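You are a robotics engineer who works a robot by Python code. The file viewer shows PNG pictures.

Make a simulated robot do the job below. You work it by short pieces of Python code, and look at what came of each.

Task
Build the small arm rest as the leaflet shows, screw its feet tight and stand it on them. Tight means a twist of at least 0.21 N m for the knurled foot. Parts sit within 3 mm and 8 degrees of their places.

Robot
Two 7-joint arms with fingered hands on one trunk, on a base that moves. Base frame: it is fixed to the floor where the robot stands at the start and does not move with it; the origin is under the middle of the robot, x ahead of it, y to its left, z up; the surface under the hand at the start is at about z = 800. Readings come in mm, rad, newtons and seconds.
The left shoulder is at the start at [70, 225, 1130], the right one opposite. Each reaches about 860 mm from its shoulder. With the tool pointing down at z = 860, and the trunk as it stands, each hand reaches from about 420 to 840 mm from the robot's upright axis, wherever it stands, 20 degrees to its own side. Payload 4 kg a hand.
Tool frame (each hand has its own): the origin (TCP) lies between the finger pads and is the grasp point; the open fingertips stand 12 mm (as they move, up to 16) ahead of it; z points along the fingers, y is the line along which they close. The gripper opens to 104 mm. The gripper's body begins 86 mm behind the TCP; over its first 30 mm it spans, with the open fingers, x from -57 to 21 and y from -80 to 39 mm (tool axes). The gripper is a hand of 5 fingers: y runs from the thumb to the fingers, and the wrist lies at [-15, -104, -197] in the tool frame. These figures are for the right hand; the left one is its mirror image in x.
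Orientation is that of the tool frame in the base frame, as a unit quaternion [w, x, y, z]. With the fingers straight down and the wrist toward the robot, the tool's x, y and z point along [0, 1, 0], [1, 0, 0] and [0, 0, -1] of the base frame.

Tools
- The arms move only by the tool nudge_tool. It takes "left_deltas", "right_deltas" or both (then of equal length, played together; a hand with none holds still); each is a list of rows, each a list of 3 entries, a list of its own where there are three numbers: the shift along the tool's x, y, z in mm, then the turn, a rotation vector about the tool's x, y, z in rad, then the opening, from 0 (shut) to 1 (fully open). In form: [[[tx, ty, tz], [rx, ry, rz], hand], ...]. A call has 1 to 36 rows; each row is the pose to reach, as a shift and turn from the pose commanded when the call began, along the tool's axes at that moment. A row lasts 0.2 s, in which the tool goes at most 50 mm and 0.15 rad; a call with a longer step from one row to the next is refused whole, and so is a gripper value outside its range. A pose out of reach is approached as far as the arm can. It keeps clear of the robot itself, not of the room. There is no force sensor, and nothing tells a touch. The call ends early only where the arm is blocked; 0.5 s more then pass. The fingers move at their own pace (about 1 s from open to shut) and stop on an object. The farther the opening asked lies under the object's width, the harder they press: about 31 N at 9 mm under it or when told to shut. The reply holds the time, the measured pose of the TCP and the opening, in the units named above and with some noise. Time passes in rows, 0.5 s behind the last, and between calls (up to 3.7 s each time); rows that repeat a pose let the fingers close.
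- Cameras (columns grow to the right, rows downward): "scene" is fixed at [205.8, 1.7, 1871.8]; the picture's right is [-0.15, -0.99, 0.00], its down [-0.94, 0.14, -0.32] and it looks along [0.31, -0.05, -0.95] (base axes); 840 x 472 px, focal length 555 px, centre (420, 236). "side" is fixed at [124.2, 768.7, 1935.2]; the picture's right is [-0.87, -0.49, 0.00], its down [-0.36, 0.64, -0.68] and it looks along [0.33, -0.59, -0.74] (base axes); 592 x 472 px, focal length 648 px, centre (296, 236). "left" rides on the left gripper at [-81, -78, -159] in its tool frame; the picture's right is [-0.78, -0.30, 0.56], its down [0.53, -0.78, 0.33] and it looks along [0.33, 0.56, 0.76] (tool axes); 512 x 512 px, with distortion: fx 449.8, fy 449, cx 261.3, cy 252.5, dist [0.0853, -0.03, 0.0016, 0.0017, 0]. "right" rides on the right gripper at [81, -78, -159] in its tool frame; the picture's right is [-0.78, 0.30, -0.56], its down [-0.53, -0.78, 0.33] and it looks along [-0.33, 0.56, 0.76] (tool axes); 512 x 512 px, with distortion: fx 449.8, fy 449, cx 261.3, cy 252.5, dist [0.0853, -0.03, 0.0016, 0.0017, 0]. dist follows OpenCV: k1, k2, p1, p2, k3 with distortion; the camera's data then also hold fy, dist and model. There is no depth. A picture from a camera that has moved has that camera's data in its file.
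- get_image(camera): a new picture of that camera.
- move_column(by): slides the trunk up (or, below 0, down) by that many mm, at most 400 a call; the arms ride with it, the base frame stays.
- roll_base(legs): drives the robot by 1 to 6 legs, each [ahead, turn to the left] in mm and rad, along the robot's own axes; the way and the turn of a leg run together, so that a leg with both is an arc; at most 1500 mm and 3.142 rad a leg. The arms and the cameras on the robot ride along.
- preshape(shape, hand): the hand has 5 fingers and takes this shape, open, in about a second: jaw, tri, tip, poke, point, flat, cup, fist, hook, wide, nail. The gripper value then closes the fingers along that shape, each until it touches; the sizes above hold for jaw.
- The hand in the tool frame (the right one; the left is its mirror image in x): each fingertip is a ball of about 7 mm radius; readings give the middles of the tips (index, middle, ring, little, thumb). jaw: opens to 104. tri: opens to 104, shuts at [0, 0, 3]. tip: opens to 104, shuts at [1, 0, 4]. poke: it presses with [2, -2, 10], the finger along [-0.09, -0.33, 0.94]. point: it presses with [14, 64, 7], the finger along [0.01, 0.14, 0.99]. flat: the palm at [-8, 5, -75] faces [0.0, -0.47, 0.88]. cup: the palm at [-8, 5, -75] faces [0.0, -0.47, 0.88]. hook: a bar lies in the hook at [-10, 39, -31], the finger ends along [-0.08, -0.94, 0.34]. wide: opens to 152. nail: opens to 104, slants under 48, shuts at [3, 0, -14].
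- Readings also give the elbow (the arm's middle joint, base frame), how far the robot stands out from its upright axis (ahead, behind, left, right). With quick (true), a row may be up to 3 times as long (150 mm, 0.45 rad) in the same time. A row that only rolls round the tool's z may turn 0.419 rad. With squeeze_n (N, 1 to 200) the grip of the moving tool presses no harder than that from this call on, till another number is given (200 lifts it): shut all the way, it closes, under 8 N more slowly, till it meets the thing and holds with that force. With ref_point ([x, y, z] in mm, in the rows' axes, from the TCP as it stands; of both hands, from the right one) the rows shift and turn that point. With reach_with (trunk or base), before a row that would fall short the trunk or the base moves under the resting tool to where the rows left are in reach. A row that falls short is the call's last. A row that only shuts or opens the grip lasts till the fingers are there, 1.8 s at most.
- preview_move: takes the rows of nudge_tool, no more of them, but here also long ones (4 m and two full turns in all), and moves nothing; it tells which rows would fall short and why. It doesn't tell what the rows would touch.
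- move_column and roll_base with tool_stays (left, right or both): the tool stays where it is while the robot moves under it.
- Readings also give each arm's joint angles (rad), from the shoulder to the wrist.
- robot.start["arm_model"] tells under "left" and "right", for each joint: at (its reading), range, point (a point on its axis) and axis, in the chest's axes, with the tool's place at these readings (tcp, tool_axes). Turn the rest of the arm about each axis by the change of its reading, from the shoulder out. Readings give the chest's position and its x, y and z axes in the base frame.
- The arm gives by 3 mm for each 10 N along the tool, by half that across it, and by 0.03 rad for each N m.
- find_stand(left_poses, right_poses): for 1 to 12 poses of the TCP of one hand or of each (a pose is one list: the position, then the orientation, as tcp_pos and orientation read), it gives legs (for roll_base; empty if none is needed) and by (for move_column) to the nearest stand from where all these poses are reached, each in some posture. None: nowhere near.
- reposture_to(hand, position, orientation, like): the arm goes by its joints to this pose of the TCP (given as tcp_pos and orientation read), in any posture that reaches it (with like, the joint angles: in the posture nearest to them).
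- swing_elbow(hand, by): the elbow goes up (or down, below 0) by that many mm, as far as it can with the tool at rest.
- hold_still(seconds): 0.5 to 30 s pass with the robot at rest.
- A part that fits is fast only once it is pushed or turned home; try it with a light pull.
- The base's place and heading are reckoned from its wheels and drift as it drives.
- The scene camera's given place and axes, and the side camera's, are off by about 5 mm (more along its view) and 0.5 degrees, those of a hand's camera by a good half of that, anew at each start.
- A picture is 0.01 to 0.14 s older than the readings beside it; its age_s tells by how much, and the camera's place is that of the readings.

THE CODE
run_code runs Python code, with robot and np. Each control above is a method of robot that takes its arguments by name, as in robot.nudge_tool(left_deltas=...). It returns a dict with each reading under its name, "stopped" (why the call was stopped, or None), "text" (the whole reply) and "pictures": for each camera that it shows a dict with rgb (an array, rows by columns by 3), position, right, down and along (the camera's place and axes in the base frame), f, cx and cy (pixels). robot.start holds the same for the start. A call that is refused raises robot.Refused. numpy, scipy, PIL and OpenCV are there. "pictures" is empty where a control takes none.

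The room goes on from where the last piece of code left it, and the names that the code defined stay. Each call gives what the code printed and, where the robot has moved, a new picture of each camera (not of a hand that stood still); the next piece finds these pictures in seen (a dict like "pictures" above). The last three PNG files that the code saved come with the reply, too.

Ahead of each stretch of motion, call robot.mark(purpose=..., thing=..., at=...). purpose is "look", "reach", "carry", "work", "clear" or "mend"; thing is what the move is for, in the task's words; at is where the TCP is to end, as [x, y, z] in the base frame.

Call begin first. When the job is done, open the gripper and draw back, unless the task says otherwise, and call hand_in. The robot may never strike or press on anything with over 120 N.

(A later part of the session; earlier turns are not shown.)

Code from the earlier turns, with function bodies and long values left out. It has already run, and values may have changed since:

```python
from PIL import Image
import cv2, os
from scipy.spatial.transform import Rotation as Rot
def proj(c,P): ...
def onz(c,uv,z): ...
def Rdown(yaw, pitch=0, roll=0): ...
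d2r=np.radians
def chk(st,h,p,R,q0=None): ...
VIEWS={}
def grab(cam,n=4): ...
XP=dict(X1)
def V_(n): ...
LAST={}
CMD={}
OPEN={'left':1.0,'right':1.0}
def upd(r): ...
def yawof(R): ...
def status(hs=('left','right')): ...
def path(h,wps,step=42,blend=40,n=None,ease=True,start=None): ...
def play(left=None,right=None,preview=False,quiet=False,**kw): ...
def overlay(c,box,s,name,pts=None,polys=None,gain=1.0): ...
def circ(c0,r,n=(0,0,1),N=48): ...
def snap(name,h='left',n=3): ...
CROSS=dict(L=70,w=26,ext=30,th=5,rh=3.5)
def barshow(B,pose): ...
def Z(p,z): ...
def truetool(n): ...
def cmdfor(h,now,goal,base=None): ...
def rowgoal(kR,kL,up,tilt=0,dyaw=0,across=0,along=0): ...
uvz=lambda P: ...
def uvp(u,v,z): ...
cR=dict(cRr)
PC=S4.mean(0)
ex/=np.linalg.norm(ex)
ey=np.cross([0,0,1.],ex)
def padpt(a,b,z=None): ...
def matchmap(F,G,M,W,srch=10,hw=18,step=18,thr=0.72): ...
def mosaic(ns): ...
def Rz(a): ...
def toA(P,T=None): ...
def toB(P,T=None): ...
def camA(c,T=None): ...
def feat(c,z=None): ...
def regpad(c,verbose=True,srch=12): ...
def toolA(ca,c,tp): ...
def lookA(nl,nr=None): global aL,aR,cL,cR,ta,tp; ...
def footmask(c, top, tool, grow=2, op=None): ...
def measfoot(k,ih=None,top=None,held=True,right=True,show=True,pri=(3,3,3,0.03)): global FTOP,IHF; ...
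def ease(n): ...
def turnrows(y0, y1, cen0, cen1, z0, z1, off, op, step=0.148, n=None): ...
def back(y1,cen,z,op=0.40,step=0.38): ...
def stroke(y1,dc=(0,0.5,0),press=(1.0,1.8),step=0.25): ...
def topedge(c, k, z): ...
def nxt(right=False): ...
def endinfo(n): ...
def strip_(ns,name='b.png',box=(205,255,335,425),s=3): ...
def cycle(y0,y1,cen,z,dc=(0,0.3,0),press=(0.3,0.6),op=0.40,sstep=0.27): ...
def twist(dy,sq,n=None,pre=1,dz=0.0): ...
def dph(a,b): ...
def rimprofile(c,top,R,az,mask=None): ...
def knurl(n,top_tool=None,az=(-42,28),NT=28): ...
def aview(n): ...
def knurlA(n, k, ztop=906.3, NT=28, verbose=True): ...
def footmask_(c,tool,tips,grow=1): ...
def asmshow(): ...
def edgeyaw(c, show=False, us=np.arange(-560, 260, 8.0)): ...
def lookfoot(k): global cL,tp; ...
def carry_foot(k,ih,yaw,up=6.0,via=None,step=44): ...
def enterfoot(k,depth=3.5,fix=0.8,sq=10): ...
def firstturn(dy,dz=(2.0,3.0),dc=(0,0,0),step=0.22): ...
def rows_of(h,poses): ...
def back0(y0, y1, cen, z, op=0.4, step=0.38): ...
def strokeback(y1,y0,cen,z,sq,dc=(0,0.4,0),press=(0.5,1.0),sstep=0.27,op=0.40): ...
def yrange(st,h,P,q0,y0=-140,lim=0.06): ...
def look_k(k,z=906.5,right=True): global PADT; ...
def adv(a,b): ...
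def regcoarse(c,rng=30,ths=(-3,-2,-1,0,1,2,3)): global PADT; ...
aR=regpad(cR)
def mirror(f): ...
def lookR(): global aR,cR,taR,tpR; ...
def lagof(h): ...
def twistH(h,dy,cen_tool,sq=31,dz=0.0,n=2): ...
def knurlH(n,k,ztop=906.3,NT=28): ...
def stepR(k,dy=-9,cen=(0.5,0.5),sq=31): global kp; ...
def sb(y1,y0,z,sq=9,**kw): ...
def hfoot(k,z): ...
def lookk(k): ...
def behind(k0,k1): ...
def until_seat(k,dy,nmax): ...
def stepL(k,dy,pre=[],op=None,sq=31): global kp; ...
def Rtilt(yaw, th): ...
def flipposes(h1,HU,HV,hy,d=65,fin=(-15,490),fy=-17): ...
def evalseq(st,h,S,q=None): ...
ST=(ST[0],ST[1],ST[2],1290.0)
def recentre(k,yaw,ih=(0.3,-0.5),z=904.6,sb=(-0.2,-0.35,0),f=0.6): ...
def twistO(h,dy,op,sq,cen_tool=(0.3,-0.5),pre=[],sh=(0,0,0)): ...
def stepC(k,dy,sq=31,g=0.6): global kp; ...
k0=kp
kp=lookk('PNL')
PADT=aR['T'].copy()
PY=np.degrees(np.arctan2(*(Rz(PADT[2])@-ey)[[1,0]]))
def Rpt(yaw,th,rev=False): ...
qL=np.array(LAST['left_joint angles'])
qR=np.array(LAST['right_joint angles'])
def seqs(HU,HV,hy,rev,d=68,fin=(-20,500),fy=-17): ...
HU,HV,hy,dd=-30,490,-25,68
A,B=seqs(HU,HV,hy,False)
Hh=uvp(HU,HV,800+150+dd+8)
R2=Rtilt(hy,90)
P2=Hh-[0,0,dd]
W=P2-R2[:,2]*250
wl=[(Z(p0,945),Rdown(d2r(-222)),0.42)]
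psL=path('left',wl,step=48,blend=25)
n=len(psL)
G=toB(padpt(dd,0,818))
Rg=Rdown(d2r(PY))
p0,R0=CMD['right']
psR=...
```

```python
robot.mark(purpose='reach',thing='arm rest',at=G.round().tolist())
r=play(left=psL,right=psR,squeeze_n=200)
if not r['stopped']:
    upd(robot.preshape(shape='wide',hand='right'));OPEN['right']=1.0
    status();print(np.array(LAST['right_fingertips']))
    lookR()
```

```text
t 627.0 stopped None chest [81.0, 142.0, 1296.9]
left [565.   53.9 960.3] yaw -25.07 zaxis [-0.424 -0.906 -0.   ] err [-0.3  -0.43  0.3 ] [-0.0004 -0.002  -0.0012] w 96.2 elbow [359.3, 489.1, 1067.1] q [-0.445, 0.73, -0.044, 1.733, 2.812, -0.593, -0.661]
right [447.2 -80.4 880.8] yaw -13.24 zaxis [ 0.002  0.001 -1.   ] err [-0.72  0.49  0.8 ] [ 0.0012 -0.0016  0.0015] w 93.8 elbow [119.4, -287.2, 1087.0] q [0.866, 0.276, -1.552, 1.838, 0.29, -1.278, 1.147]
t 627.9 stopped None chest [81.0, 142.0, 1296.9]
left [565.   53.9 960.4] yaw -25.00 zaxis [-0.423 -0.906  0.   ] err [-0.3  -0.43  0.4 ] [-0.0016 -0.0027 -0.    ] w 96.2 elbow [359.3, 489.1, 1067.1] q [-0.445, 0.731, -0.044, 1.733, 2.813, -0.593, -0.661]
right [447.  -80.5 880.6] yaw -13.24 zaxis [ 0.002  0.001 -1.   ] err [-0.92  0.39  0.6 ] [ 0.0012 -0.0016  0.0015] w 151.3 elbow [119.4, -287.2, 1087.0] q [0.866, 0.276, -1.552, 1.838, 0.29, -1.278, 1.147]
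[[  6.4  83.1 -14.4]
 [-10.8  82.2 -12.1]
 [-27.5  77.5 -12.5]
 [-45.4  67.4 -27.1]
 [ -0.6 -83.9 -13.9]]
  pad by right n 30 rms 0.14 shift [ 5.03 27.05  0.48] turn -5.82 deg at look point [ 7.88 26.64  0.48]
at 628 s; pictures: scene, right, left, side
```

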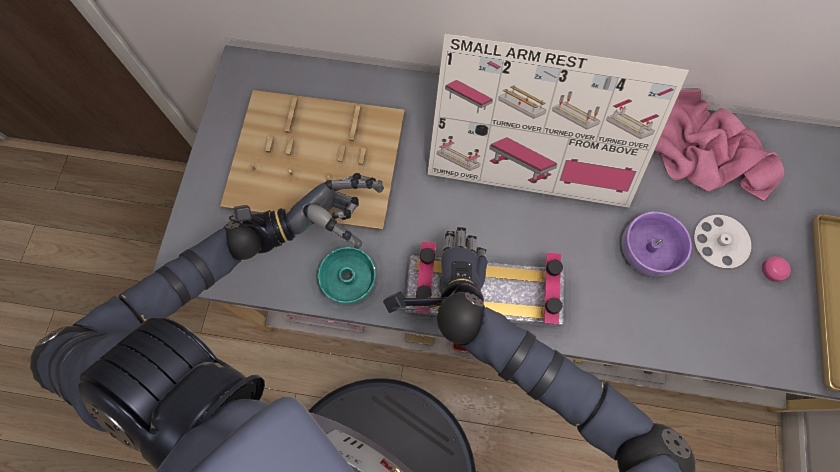

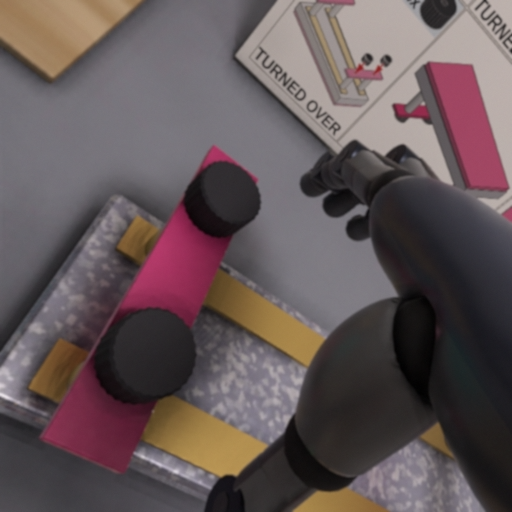

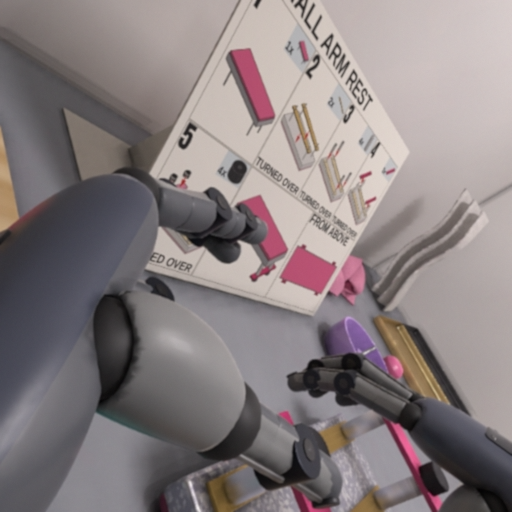

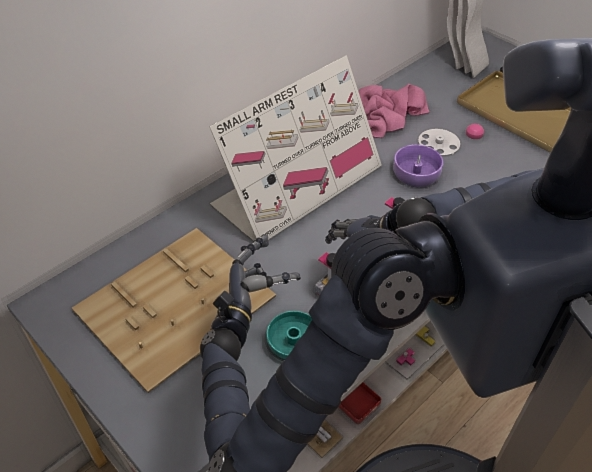

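```python
qL=np.array(LAST['left_joint angles']);qR=np.array(LAST['right_joint angles'])
q=qL
for p,R in B[8:]:
    e,q,mg,el=chk(ST,'left',p,R,q);print(uvz(p).round(),round(e,1),q.round(2),mg.min().round(2),uvz(el).round())
ps=[(p,R,0.9) for p,R in B[9:]]
r=play(left=ps,preview=True)
ps=[(p,R,0.7) for p,R in A[1:]]
r=play(right=ps,preview=True)
```

```text
[218. 524. 960.] 0.0 [-0.37  0.28  0.35  1.75  2.01 -0.92 -0.11] 0.68 [464. 143. 990.]
[ 89. 506. 958.] 0.0 [-0.3   0.15  0.08  1.83  1.77 -0.68 -0.05] 0.55 [412. 143. 972.]
[-30. 490. 958.] 0.0 [-0.16  0.12 -0.26  1.75  1.64 -0.36  0.  ] 0.52 [379. 176. 963.]
[-28. 492. 966.] 0.0 [-0.14  0.17 -0.3   1.94  0.69 -0.47  0.84] 0.57 [391. 188. 964.]
[-27. 493. 970.] 0.0 [-0.08  0.14 -0.34  2.07  0.29 -0.79  1.06] 0.45 [375. 201. 962.]
[-25. 495. 968.] 0.0 [ 0.06  0.18 -0.47  2.11  0.05 -1.11  1.2 ] 0.4 [365. 244. 965.]
[-23. 497. 960.] 0.0 [ 0.21  0.18 -0.61  2.08 -0.08 -1.42  1.22] 0.43 [342. 287. 974.]
[-22. 498. 946.] 0.0 [ 0.31  0.09 -0.69  1.97 -0.21 -1.65  1.14] 0.36 [301. 303. 981.]
[-20. 500. 928.] 0.0 [ 0.32 -0.1  -0.66  1.8  -0.46 -1.77  0.93] 0.24 [246. 280. 984.]
[-20. 500. 891.] 0.0 [ 0.28 -0.07 -0.67  1.73 -0.45 -1.67  0.99] 0.33 [259. 274. 979.]
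9 rows: left hand would fall short: row 7, 8, 9 (row 7: the arm would meet the other arm; short by 10.0 mm and 0.192 rad; the last pose is in reach with the trunk moved by -50.0 mm; with reach_with the robot looks for a place from which the rows are in reach)
left fingertips at the last pose, as now bent (base frame): [[521.0, -191.0, 887.0], [526.0, -175.0, 887.0], [472.0, -140.0, 946.0], [475.0, -130.0, 953.0], [418.0, -150.0, 888.0]]
8 rows: every row is in reach
right fingertips at the last pose, as now bent (base frame): [[439.0, -410.0, 1034.0], [440.0, -408.0, 1017.0], [435.0, -408.0, 1000.0], [421.0, -416.0, 982.0], [289.0, -340.0, 1026.0]]
at 628 s; pictures: scene, side
```

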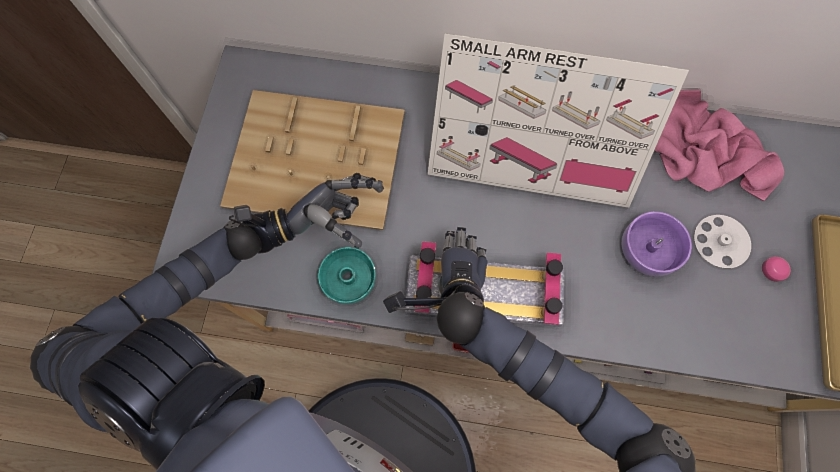

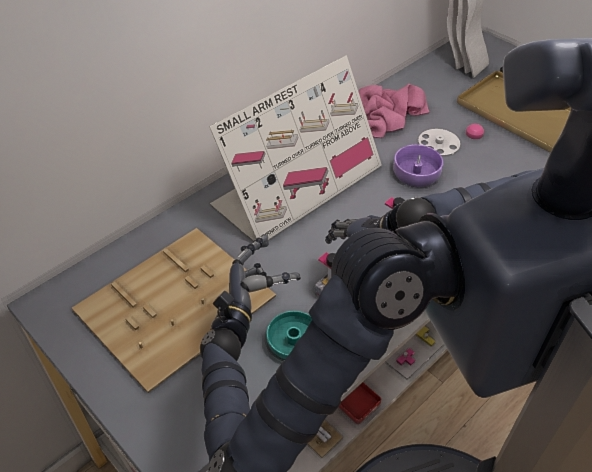

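```python
Lw=(CMD['left'][0],CMD['left'][1],0.9)
sr=[(p,R,0.66) for p,R in A[1:8]];sl=[Lw]*len(sr)
sl+=[(B[9][0],B[9][1],0.9),(B[10][0],B[10][1],0.9),(B[10][0],B[10][1],0.9)];sr+=[sr[-1]]*2+[(sr[-1][0],sr[-1][1],1.0)]
sr+=[(A[8][0],A[8][1],1.0)];sl+=[sl[-1]]
sl+=[(p,R,0.9) for p,R in B[11:]];sr+=[sr[-1]]*(len(sl)-len(sr))
r=play(left=sl,right=sr,preview=True)
print(uvz(A[8][0]))
```

```text
18 rows: every row is in reach
left fingertips at the last pose, as now bent (base frame): [[521.0, -191.0, 887.0], [526.0, -175.0, 887.0], [472.0, -140.0, 946.0], [475.0, -130.0, 953.0], [418.0, -150.0, 888.0]]
right fingertips at the last pose, as now bent (base frame): [[439.0, -410.0, 1034.0], [440.0, -408.0, 1017.0], [435.0, -408.0, 1000.0], [421.0, -416.0, 982.0], [289.0, -340.0, 1026.0]]
[-237.9  460.8 1026. ]
at 628 s; pictures: scene, side
```

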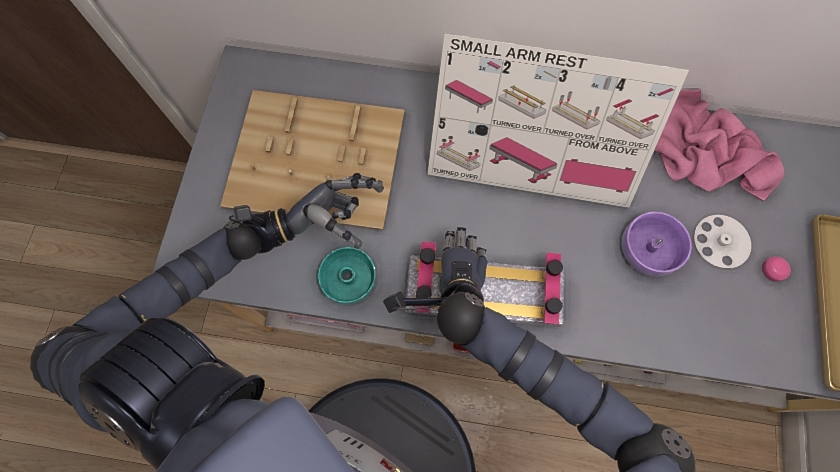

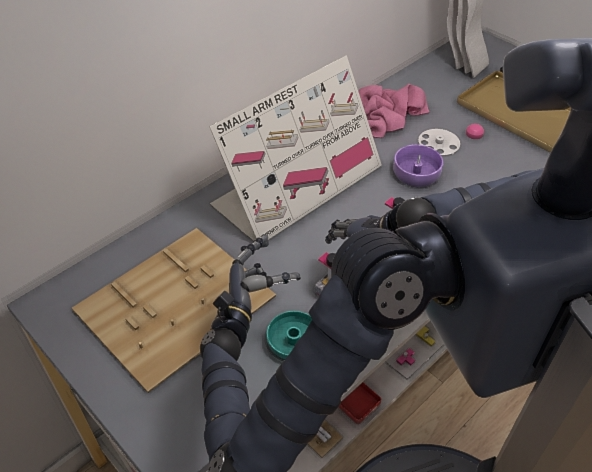

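```python
PADT=aR['T'].copy();PY=np.degrees(np.arctan2(*(Rz(PADT[2])@-ey)[[1,0]]))
overlay(cR,(0,100,400,500),2,'b.png',polys=asmshow(),gain=1.2)
goal=(toB(padpt(dd,0,818.0)),Rdown(d2r(PY)));pc,Rc=cmdfor('right',tpR,goal);print(pc-CMD['right'][0],yawof(Rc))
Rc=Rdown(d2r(yawof(Rc)))
ps=path('right',[(pc,Rc,0.9)],n=5)+[(pc,Rc,0.62)]
robot.mark(purpose='reach',thing='arm rest',at=pc.round().tolist())
play(right=ps,squeeze_n=200);print(np.array(LAST['right_fingertips']));lookR()
```

```text
[  0.09  -1.1  -62.37] -13.463206492043568
t 630.6 stopped None chest [78.8, 142.2, 1296.2]
right [448.1 -81.2 821.5] yaw -13.24 zaxis [ 0.005  0.004 -1.   ] err [0.09 0.79 3.87] [ 0.0037 -0.0047  0.004 ] w 111.1 elbow [112.2, -273.6, 1068.9] q [0.791, 0.26, -1.599, 1.693, 0.197, -1.138, 1.168]
[[  5.5  62.5   1.2]
 [-11.7  59.8   3.3]
 [-28.1  59.5   0.4]
 [-42.8  53.1 -17. ]
 [  0.1 -60.9  -0.3]]
  pad by right n 17 rms 0.19 shift [ 5.22 27.11  0.99] turn -5.52 deg at look point [17.94 24.52  0.99]
at 631 s; pictures: scene, right, side, b.png
```

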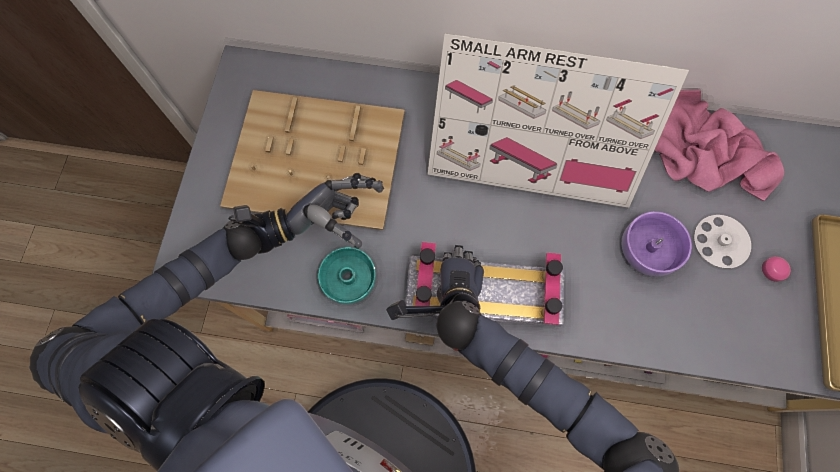

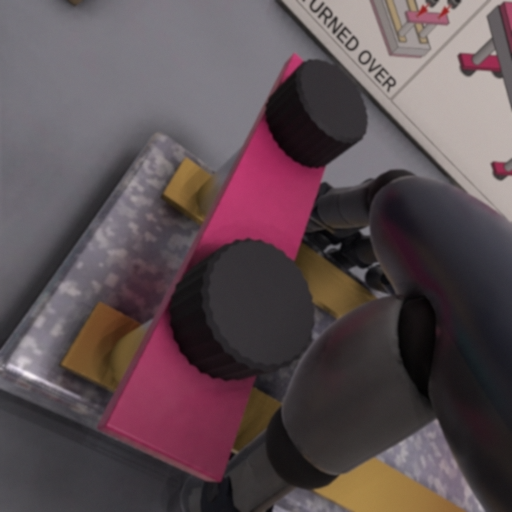

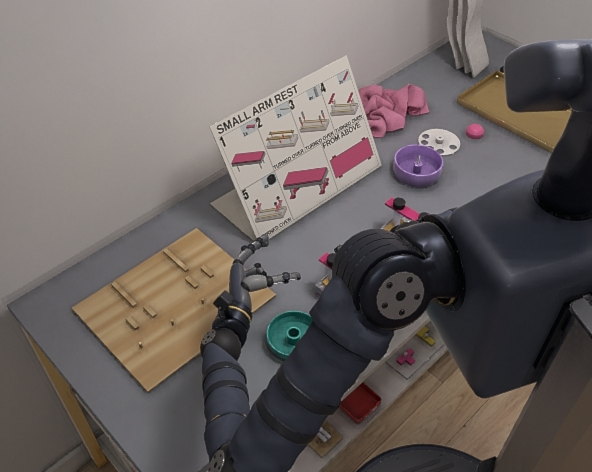

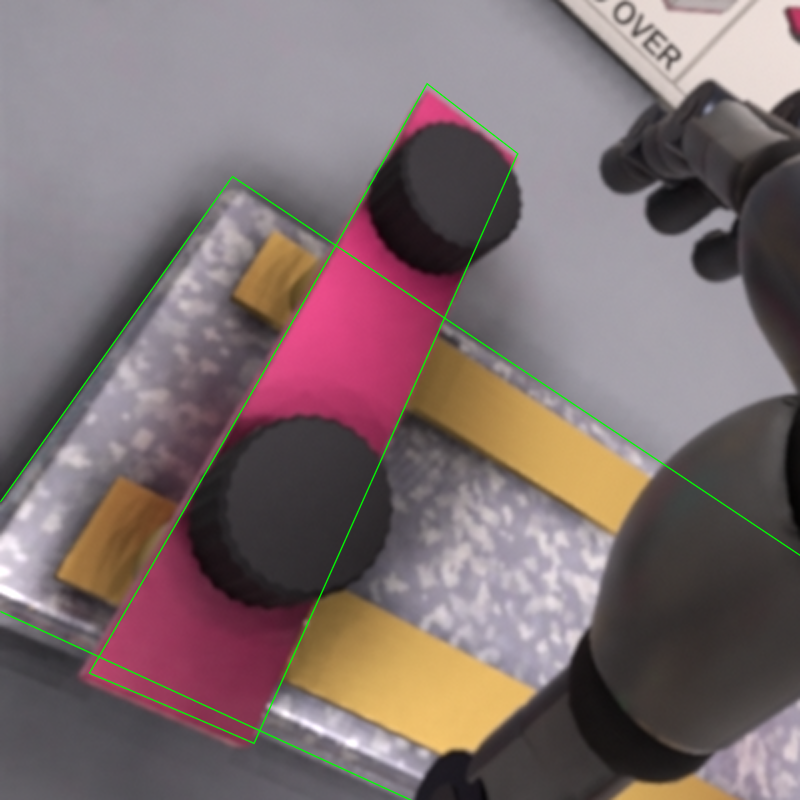

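```python
IHP=(taR[0].copy(),taR[1].copy())  # tool in the pad's own frame at the grip
print(IHP[0]-padpt(dd,0,815.8))
G0,RG0=CMD['right'];Y0=yawof(RG0)
def flipR(th):
    f=1-np.cos(d2r(th));z=800.3+6*min(1,th/45)+218*np.sin(d2r(th))+20.7*np.cos(d2r(th))
    return Z(G0*(1-f)+Hh*f,z),Rtilt(Y0+(hy-Y0)*f,-th)
ps=[flipR(30*f)+(0.62,) for f in ease(9)]
for p in ps: print(p[0].round(1),end=' ')
robot.mark(purpose='carry',thing='arm rest',at=flipR(90)[0].round().tolist())
c_before=cR
play(right=ps);print(np.array(LAST['right_fingertips']))
def lookheld():
    # the pad's pose in the right hand, from the speckles: the camera is put where it was on the pad at the grip
    c=grab('right');c2=dict(c_before);c2['rgb']=c['rgb'];return c,c2
c,c2=lookheld()
Image.fromarray(np.hstack([np.clip(c_before['rgb'],0,255),np.clip(c['rgb'],0,255)]).astype(np.uint8)).resize((1536,768)).save('a.png')
```

```text
[-0.24  0.32  4.71]
[448.  -82.  829.1] [448.1 -82.4 843.6] [448.2 -83.2 858. ] [448.3 -84.4 872.1] [448.5 -85.9 885.9] [448.8 -87.8 899.4] [449.1 -90.1 912.5] [449.4 -92.7 925.1] [449.6 -94.1 931.2] t 632.9 stopped None chest [80.1, 140.7, 1296.5]
right [449.4 -94.3 932.7] yaw -15.20 zaxis [ 0.13   0.486 -0.864] err [-0.17 -0.22  1.47] [ 0.0036  0.0016 -0.0034] w 97.4 elbow [50.7, -332.1, 1104.3] q [0.848, 0.529, -1.377, 1.906, 0.665, -0.812, 1.136]
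[[  5.3  63.6  -0.5]
 [-11.4  59.9   3. ]
 [-28.1  59.5   0.4]
 [-42.8  53.1 -17. ]
 [ -0.7 -60.    0.3]]
at 633 s; pictures: scene, right, side, a.png
```

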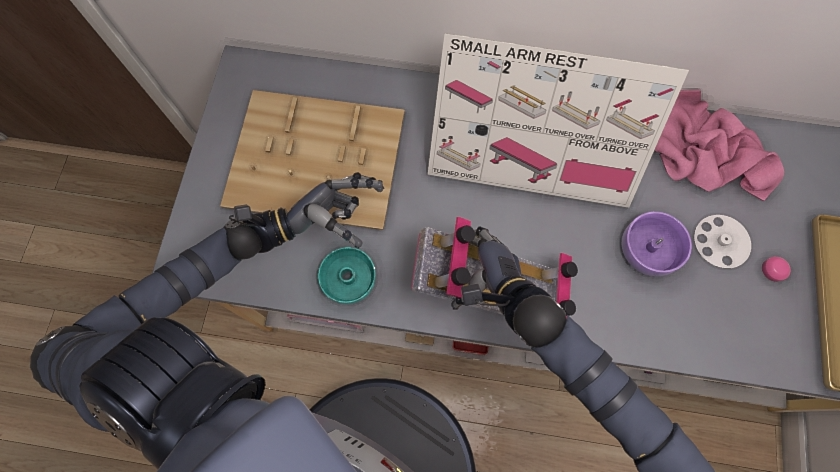

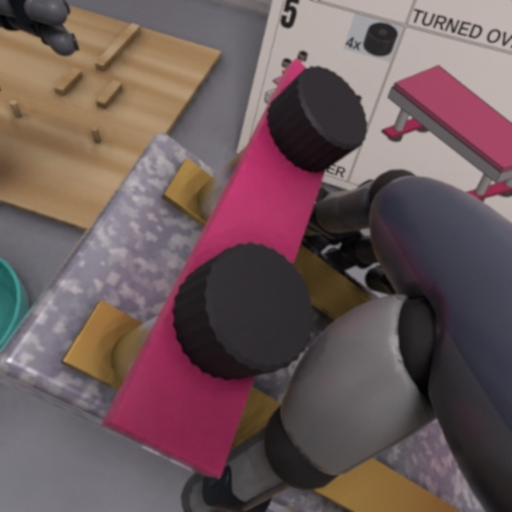

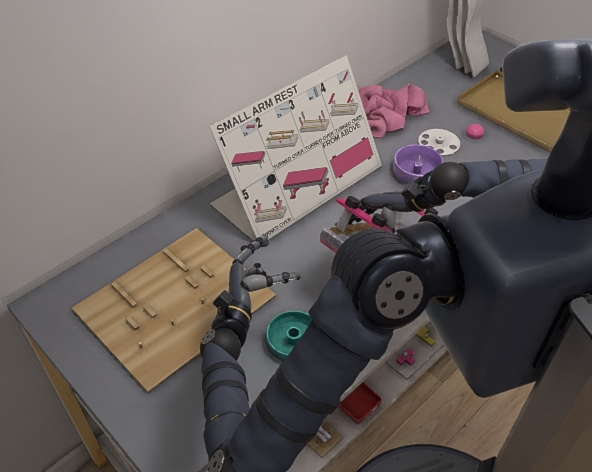

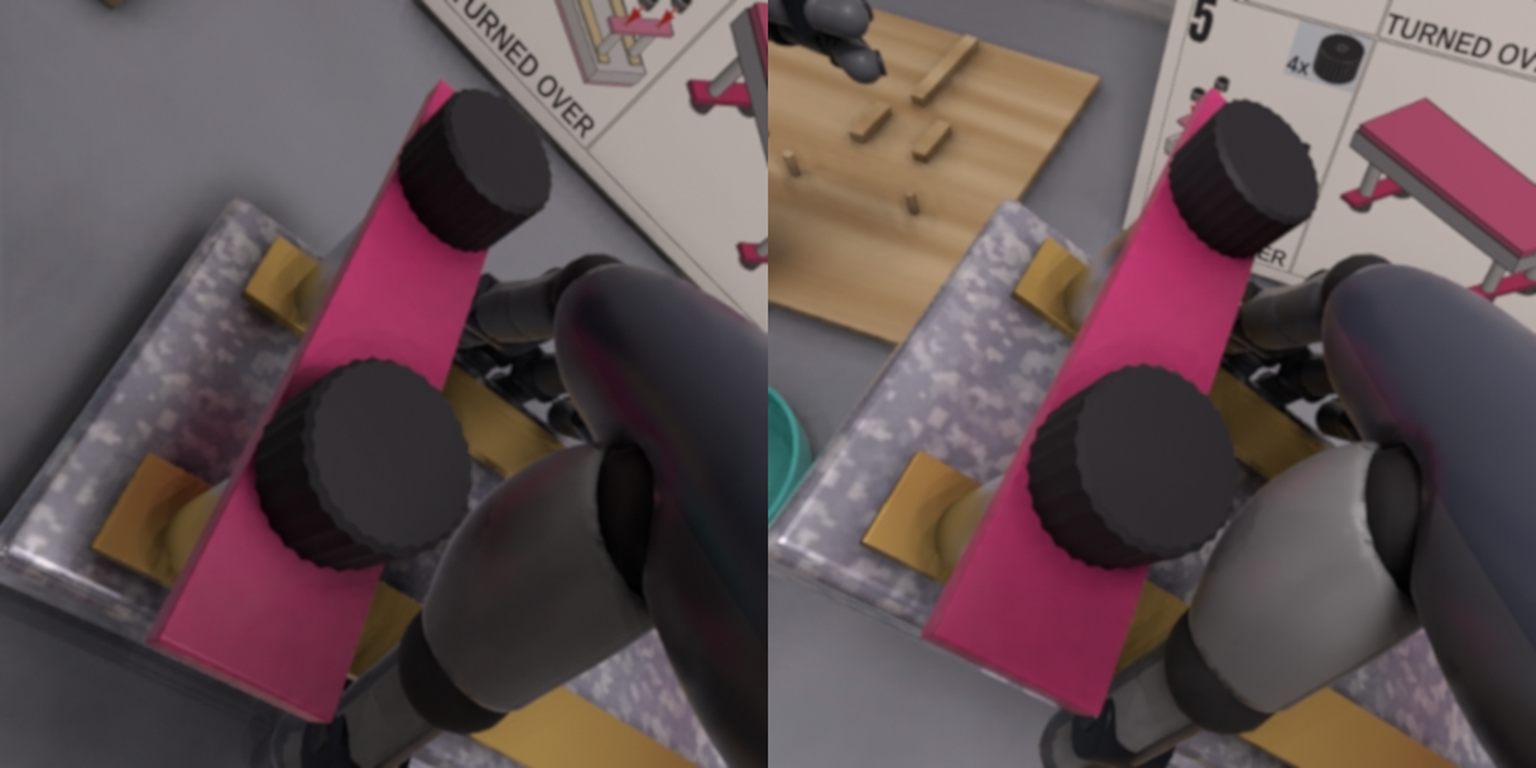

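```python
ps=[flipR(30+60*f)+(0.62,) for f in ease(14)]
r=play(right=ps);print(np.array(LAST['right_fingertips']))
if not r['stopped']:
    upd(robot.preshape(shape='wide',hand='left'));OPEN['left']=1.0
    status();print(np.array(LAST['left_fingertips']))
c,c2=lookheld()
Image.fromarray(np.hstack([np.clip(c_before['rgb'],0,255),np.clip(c['rgb'],0,255)]).astype(np.uint8)).resize((1536,768)).save('a.png')
```

```text
t 636.9 stopped None chest [81.9, 140.5, 1296.7]
right [ 459.2 -171.6 1026.1] yaw -25.18 zaxis [ 0.425  0.905 -0.002] err [-0.45  0.65  1.8 ] [-0.0015  0.0024 -0.0032] w 97.7 elbow [-28.8, -272.8, 1036.4] q [0.394, 0.541, -0.77, 1.609, 2.262, -0.546, -0.044]
[[  3.7  62.3   0.6]
 [-12.3  58.7   3.5]
 [-27.9  58.6   0.9]
 [-42.8  53.1 -17. ]
 [  1.7 -60.7   1.3]]
t 637.8 stopped None chest [81.9, 140.3, 1296.7]
left [566.   54.1 961.2] yaw -25.07 zaxis [-0.424 -0.906 -0.   ] err [ 0.7  -0.23  1.2 ] [-0.0004 -0.002  -0.0012] w 149.6 elbow [360.5, 488.3, 1065.2] q [-0.445, 0.731, -0.042, 1.735, 2.813, -0.592, -0.66]
right [ 459.3 -171.7 1026. ] yaw -25.11 zaxis [ 0.424  0.905 -0.002] err [-0.35  0.55  1.7 ] [-0.0003  0.0031 -0.002 ] w 98.8 elbow [-28.8, -272.8, 1036.4] q [0.394, 0.541, -0.77, 1.609, 2.262, -0.546, -0.044]
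[[ -5.5  80.9 -12.6]
 [ 10.9  79.7 -12.2]
 [ 28.4  78.1 -14.3]
 [ 44.8  68.7 -26.3]
 [  0.9 -83.1 -13.1]]
at 638 s; pictures: scene, right, left, side, a.png
```

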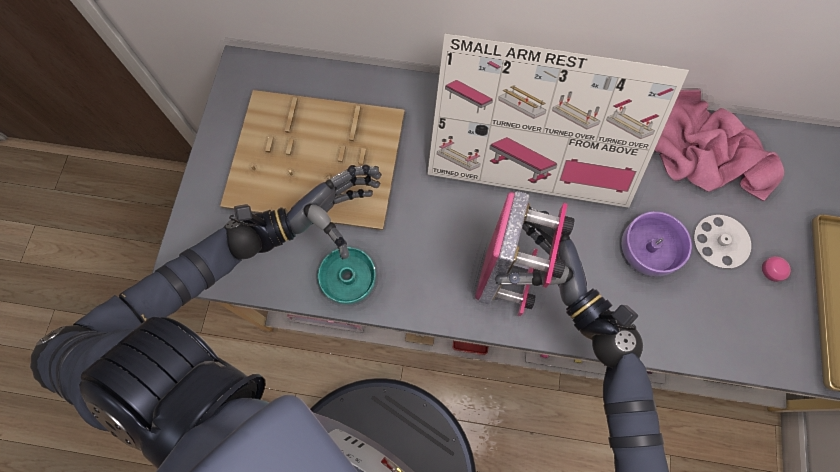

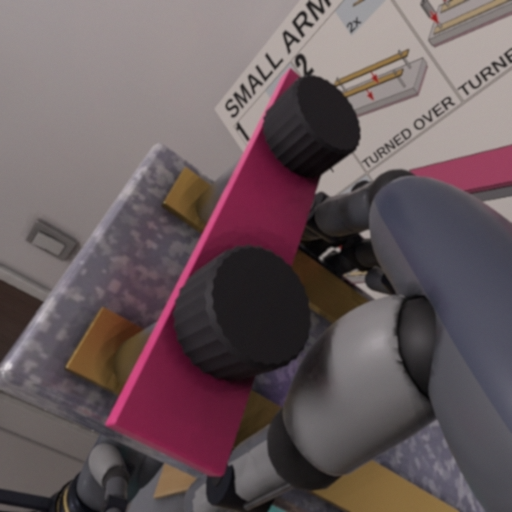

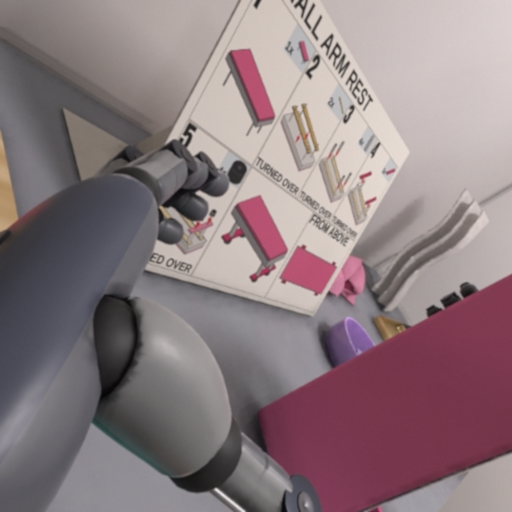

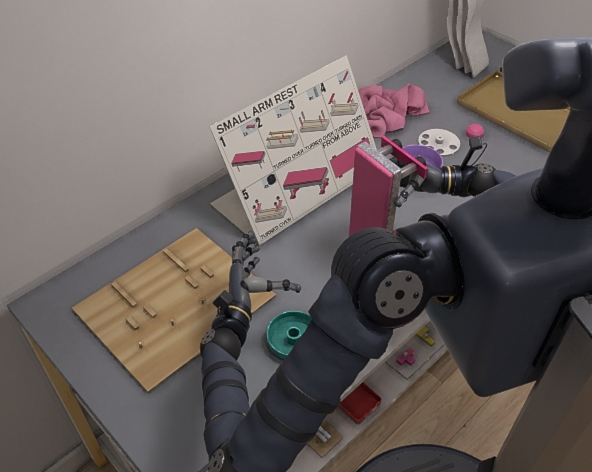

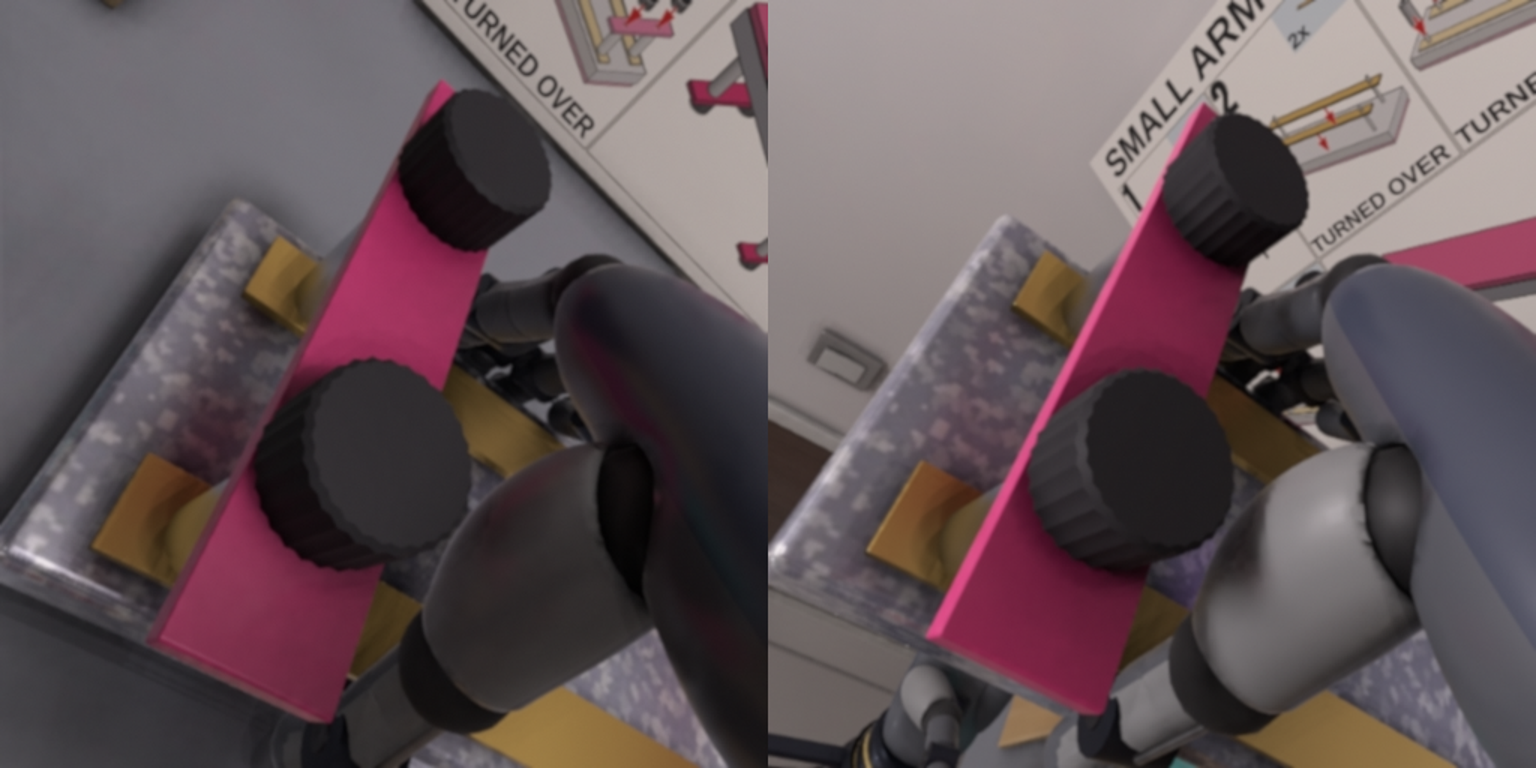

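```python
nR='Rflip';snap(nR,'right');cRf=V_(nR);tpRf=truetool(nR)
nL='Lflip';snap(nL,'left');cLf=V_(nL);tpLf=truetool(nL)
def held2base(P,tool,ih=None):
    ih=IHP if ih is None else ih;return tool[0]+(np.asarray(P)-ih[0])@ih[1]@tool[1].T
def padbox():
    A_=np.array([150,150,-150,-150,150.]);B_=np.array([55,-55,-55,55,55.]);T_=padpt(A_,B_,830.8);L_=padpt(A_,B_,800.8)
    return [T_,L_]+[np.array([T_[i],L_[i]]) for i in range(4)]+[circ(Z(XP[k+'_top'],906.3),13.75) for k in('PFL','PNL','PFR','PNR')]+barshow(CROSS,rowgoal('PNR','PFR',-8.3))[:1]+barshow(CROSS,rowgoal('PNL','PFL',-8.3))[:1]
def dens(P,n=12):
    P=P[0] if isinstance(P,tuple) else P;P=np.asarray(P);return np.vstack([np.linspace(a,b,n,endpoint=False) for a,b in zip(P[:-1],P[1:])]+[P[-1:]])
PB=[dens(P) for P in padbox()]
polys=[held2base(P,tpRf) for P in PB]
def vis(c,polys):
    out=[]
    for P in polys:
        d=(P-c['position']);z=d@c['along'];ok=(z>25)&(np.linalg.norm(d,axis=1)<z*1.45)
        idx=np.where(ok)[0]
        for s in np.split(idx,np.where(np.diff(idx)>1)[0]+1):
            if len(s)>1: out.append(P[s])
    return out
i1=overlay(cLf,(0,0,512,512),2,None,polys=vis(cLf,polys),gain=1.2);i2=overlay(cRf,(0,0,512,512),2,None,polys=vis(cRf,polys),gain=1.3)
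Image.fromarray(np.hstack([i1,i2])).save('a.png')
print([k for k in VIEWS if 'scene' in k.lower() or 'side' in k.lower() or k[0]=='S'][:12])
print('pad centre',held2base(padpt(0,0,815.8),tpRf))
```

```text
['scene0', 'side0', 'scene1', 'side1', 'scene3', 'side3', 'scene8', 'scene9', 'scene10', 'scene12', 'scene14', 'scene16']
pad centre [ 461.9  -168.15  957.05]
at 638 s; pictures: none, as the robot has not moved
```

```python
Image.fromarray(i1).save('o1.png');Image.fromarray(i2).save('o2.png');print(i1.shape)
```

```text
(1024, 1024, 3)
at 638 s; pictures: o1.png, o2.png
```

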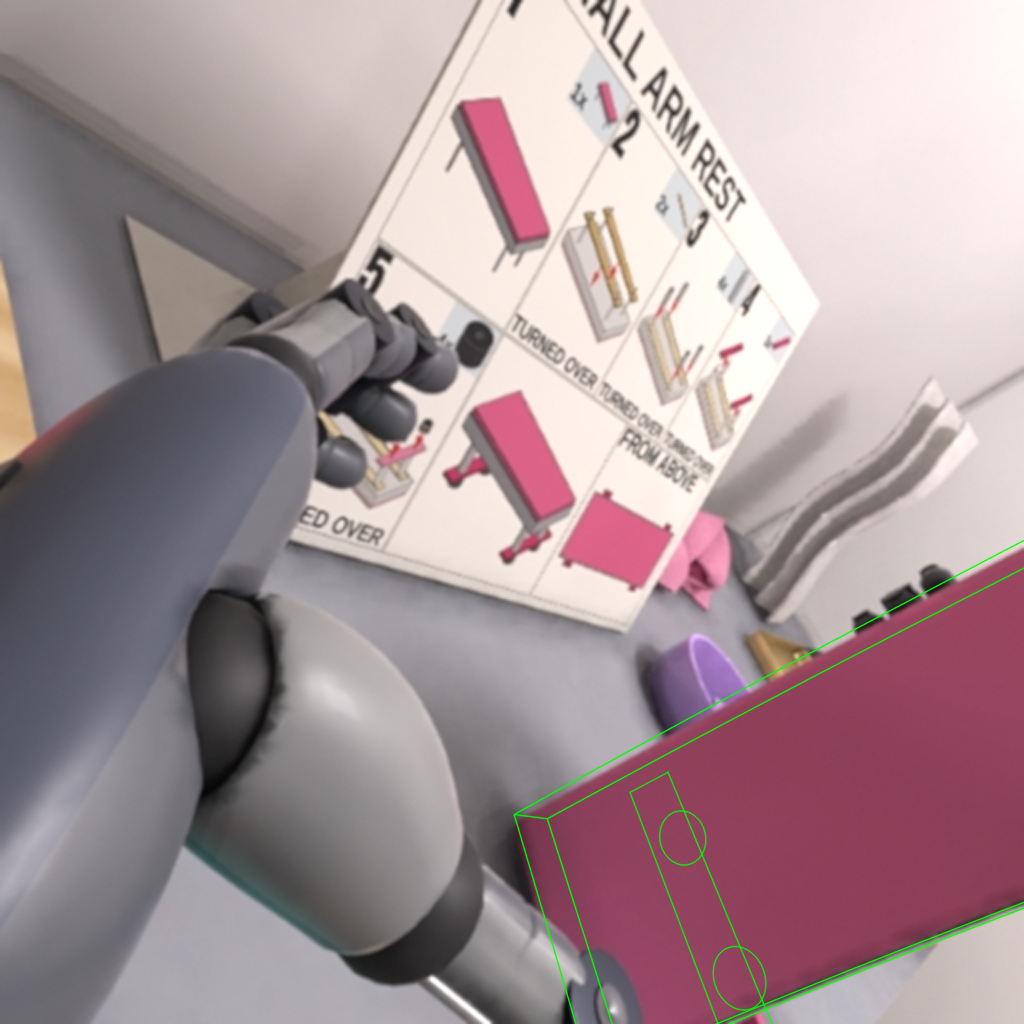

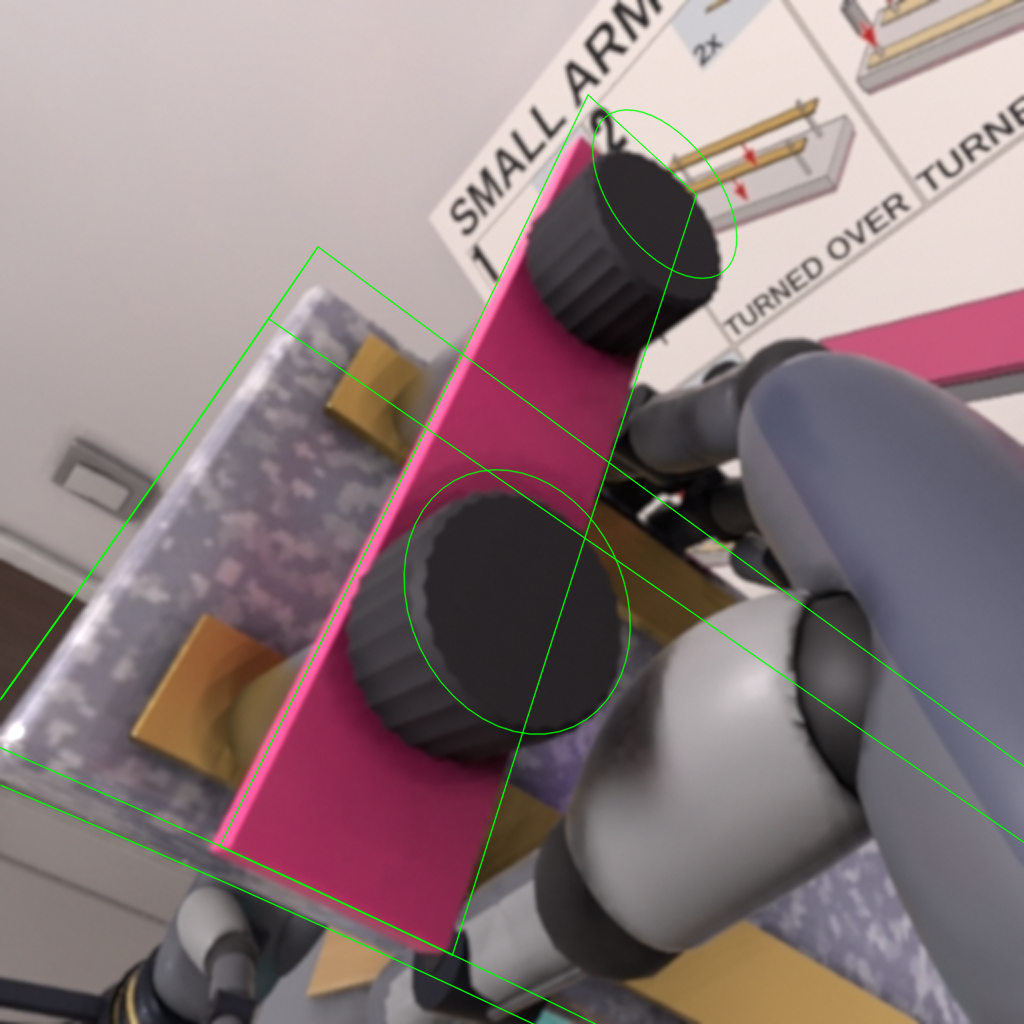

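```python
from scipy.optimize import least_squares
aG=aR  # right camera in the pad's frame at the grip
def gnorm(im):
    g=cv2.cvtColor(np.clip(im,0,255).astype(np.uint8),cv2.COLOR_RGB2GRAY).astype(np.float32);g=np.log(g+8);g=g-cv2.GaussianBlur(g,(0,0),6);return np.clip(128+g*330,0,255).astype(np.uint8)
P0=[((295,55),(290,70),890.9),((104,427),(109,424),890.9),((221,479),(221,475),890.9),((185,158),(184,168),834.5),((163,193),(163,203),834.5),((101,303),(102,308),834.5),((62,364),(66,367),834.5),((120,240),(121,247),830.8),((100,270),(102,276),830.8),((140,200),(140,209),830.8),((50,330),(54,334),830.8),((420,445),(420,443),830.8),((470,480),(470,477),830.8)]
a0=np.float32([p[0] for p in P0]);b0=np.float32([p[1] for p in P0])
b1,st_,er=cv2.calcOpticalFlowPyrLK(gnorm(c_before['rgb']),gnorm(cRf['rgb']),a0,b0.copy(),winSize=(25,25),maxLevel=0,flags=cv2.OPTFLOW_USE_INITIAL_FLOW)
b1[:3]=b0[:3];print(np.c_[a0,b1,b1-b0,er].round(1))
X=np.array([np.ravel(onz(aG,a,z)) for a,(_,_,z) in zip(a0,P0)])
cen0=padpt(dd,0,815.8)
def ihof(x):
    Q=Rot.from_rotvec(x[3:]).as_matrix();return (cen0+Q@(IHP[0]-cen0)+x[:3],Q@IHP[1])
w_=np.r_[[0.6]*3,[1]*10]
def res(x): return np.r_[((proj(cRf,held2base(X,tpRf,ihof(x)))-b1)*w_[:,None]).ravel(),x[:3]/3,x[3:]/0.05]
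s=least_squares(res,np.zeros(6),loss='soft_l1',x_scale=[1,1,1,.01,.01,.01]);print(s.x[:3].round(2),np.degrees(s.x[3:]).round(2),s.fun[:-6].round(1))
IHP2=ihof(s.x);polys=[held2base(P,tpRf,IHP2) for P in PB]
overlay(cLf,(200,200,512,512),3,'o1.png',polys=vis(cLf,polys),gain=1.2);overlay(cRf,(0,0,512,512),2,'o2.png',polys=vis(cRf,polys),gain=1.3)
Cc=held2base(padpt(0,0,815.8),tpRf,IHP2);Ax=np.array([ex,-ey,[0,0,1.]])@IHP2[1]@tpRf[1].T;print(Cc,Ax.round(3),held2base(padpt(np.array([-150,-150.]),np.array([55,-55.]),815.8),tpRf,IHP2))
```

```text
[[295.   55.  290.   70.    0.    0.   58.1]
 [104.  427.  109.  424.    0.    0.   37.5]
 [221.  479.  221.  475.    0.    0.   44.6]
 [185.  158.  184.4 167.4   0.4  -0.6  25.3]
 [163.  193.  163.4 201.3   0.4  -1.7  13.9]
 [101.  303.  103.3 308.    1.3  -0.   13.5]
 [ 62.  364.   65.8 365.9  -0.2  -1.1  15.1]
 [120.  240.  122.1 247.2   1.1   0.2   5. ]
 [100.  270.  103.1 276.2   1.1   0.2   4.2]
 [140.  200.  140.9 208.2   0.9  -0.8  10.9]
 [ 50.  330.   54.1 333.8   0.1  -0.2  13.2]
 [420.  445.  428.9 439.8   8.9  -3.2  17.2]
 [470.  480.  494.2 528.6  24.2  51.6   0. ]]
[1.77 2.49 0.21] [ 1.84 -1.79  0.4 ] [ -0.1  -4.6  -3.2  -2.    0.3  -0.8   1.2  -0.6   0.8  -0.5   0.5   0.6  -0.2   2.9   0.2  -0.   -0.3   0.4   0.9  -0.   -0.4   1.9   0.2  10.8 -12.2 -42. ]
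[ 459.19 -169.5   954.41] [[ 0.02  0.03  1.  ]
 [ 0.92 -0.4  -0.01]
 [-0.4  -0.92  0.04]] [[ 405.13 -152.6   805.02]
 [ 506.   -196.46  804.05]]
at 638 s; pictures: o1.png, o2.png
```

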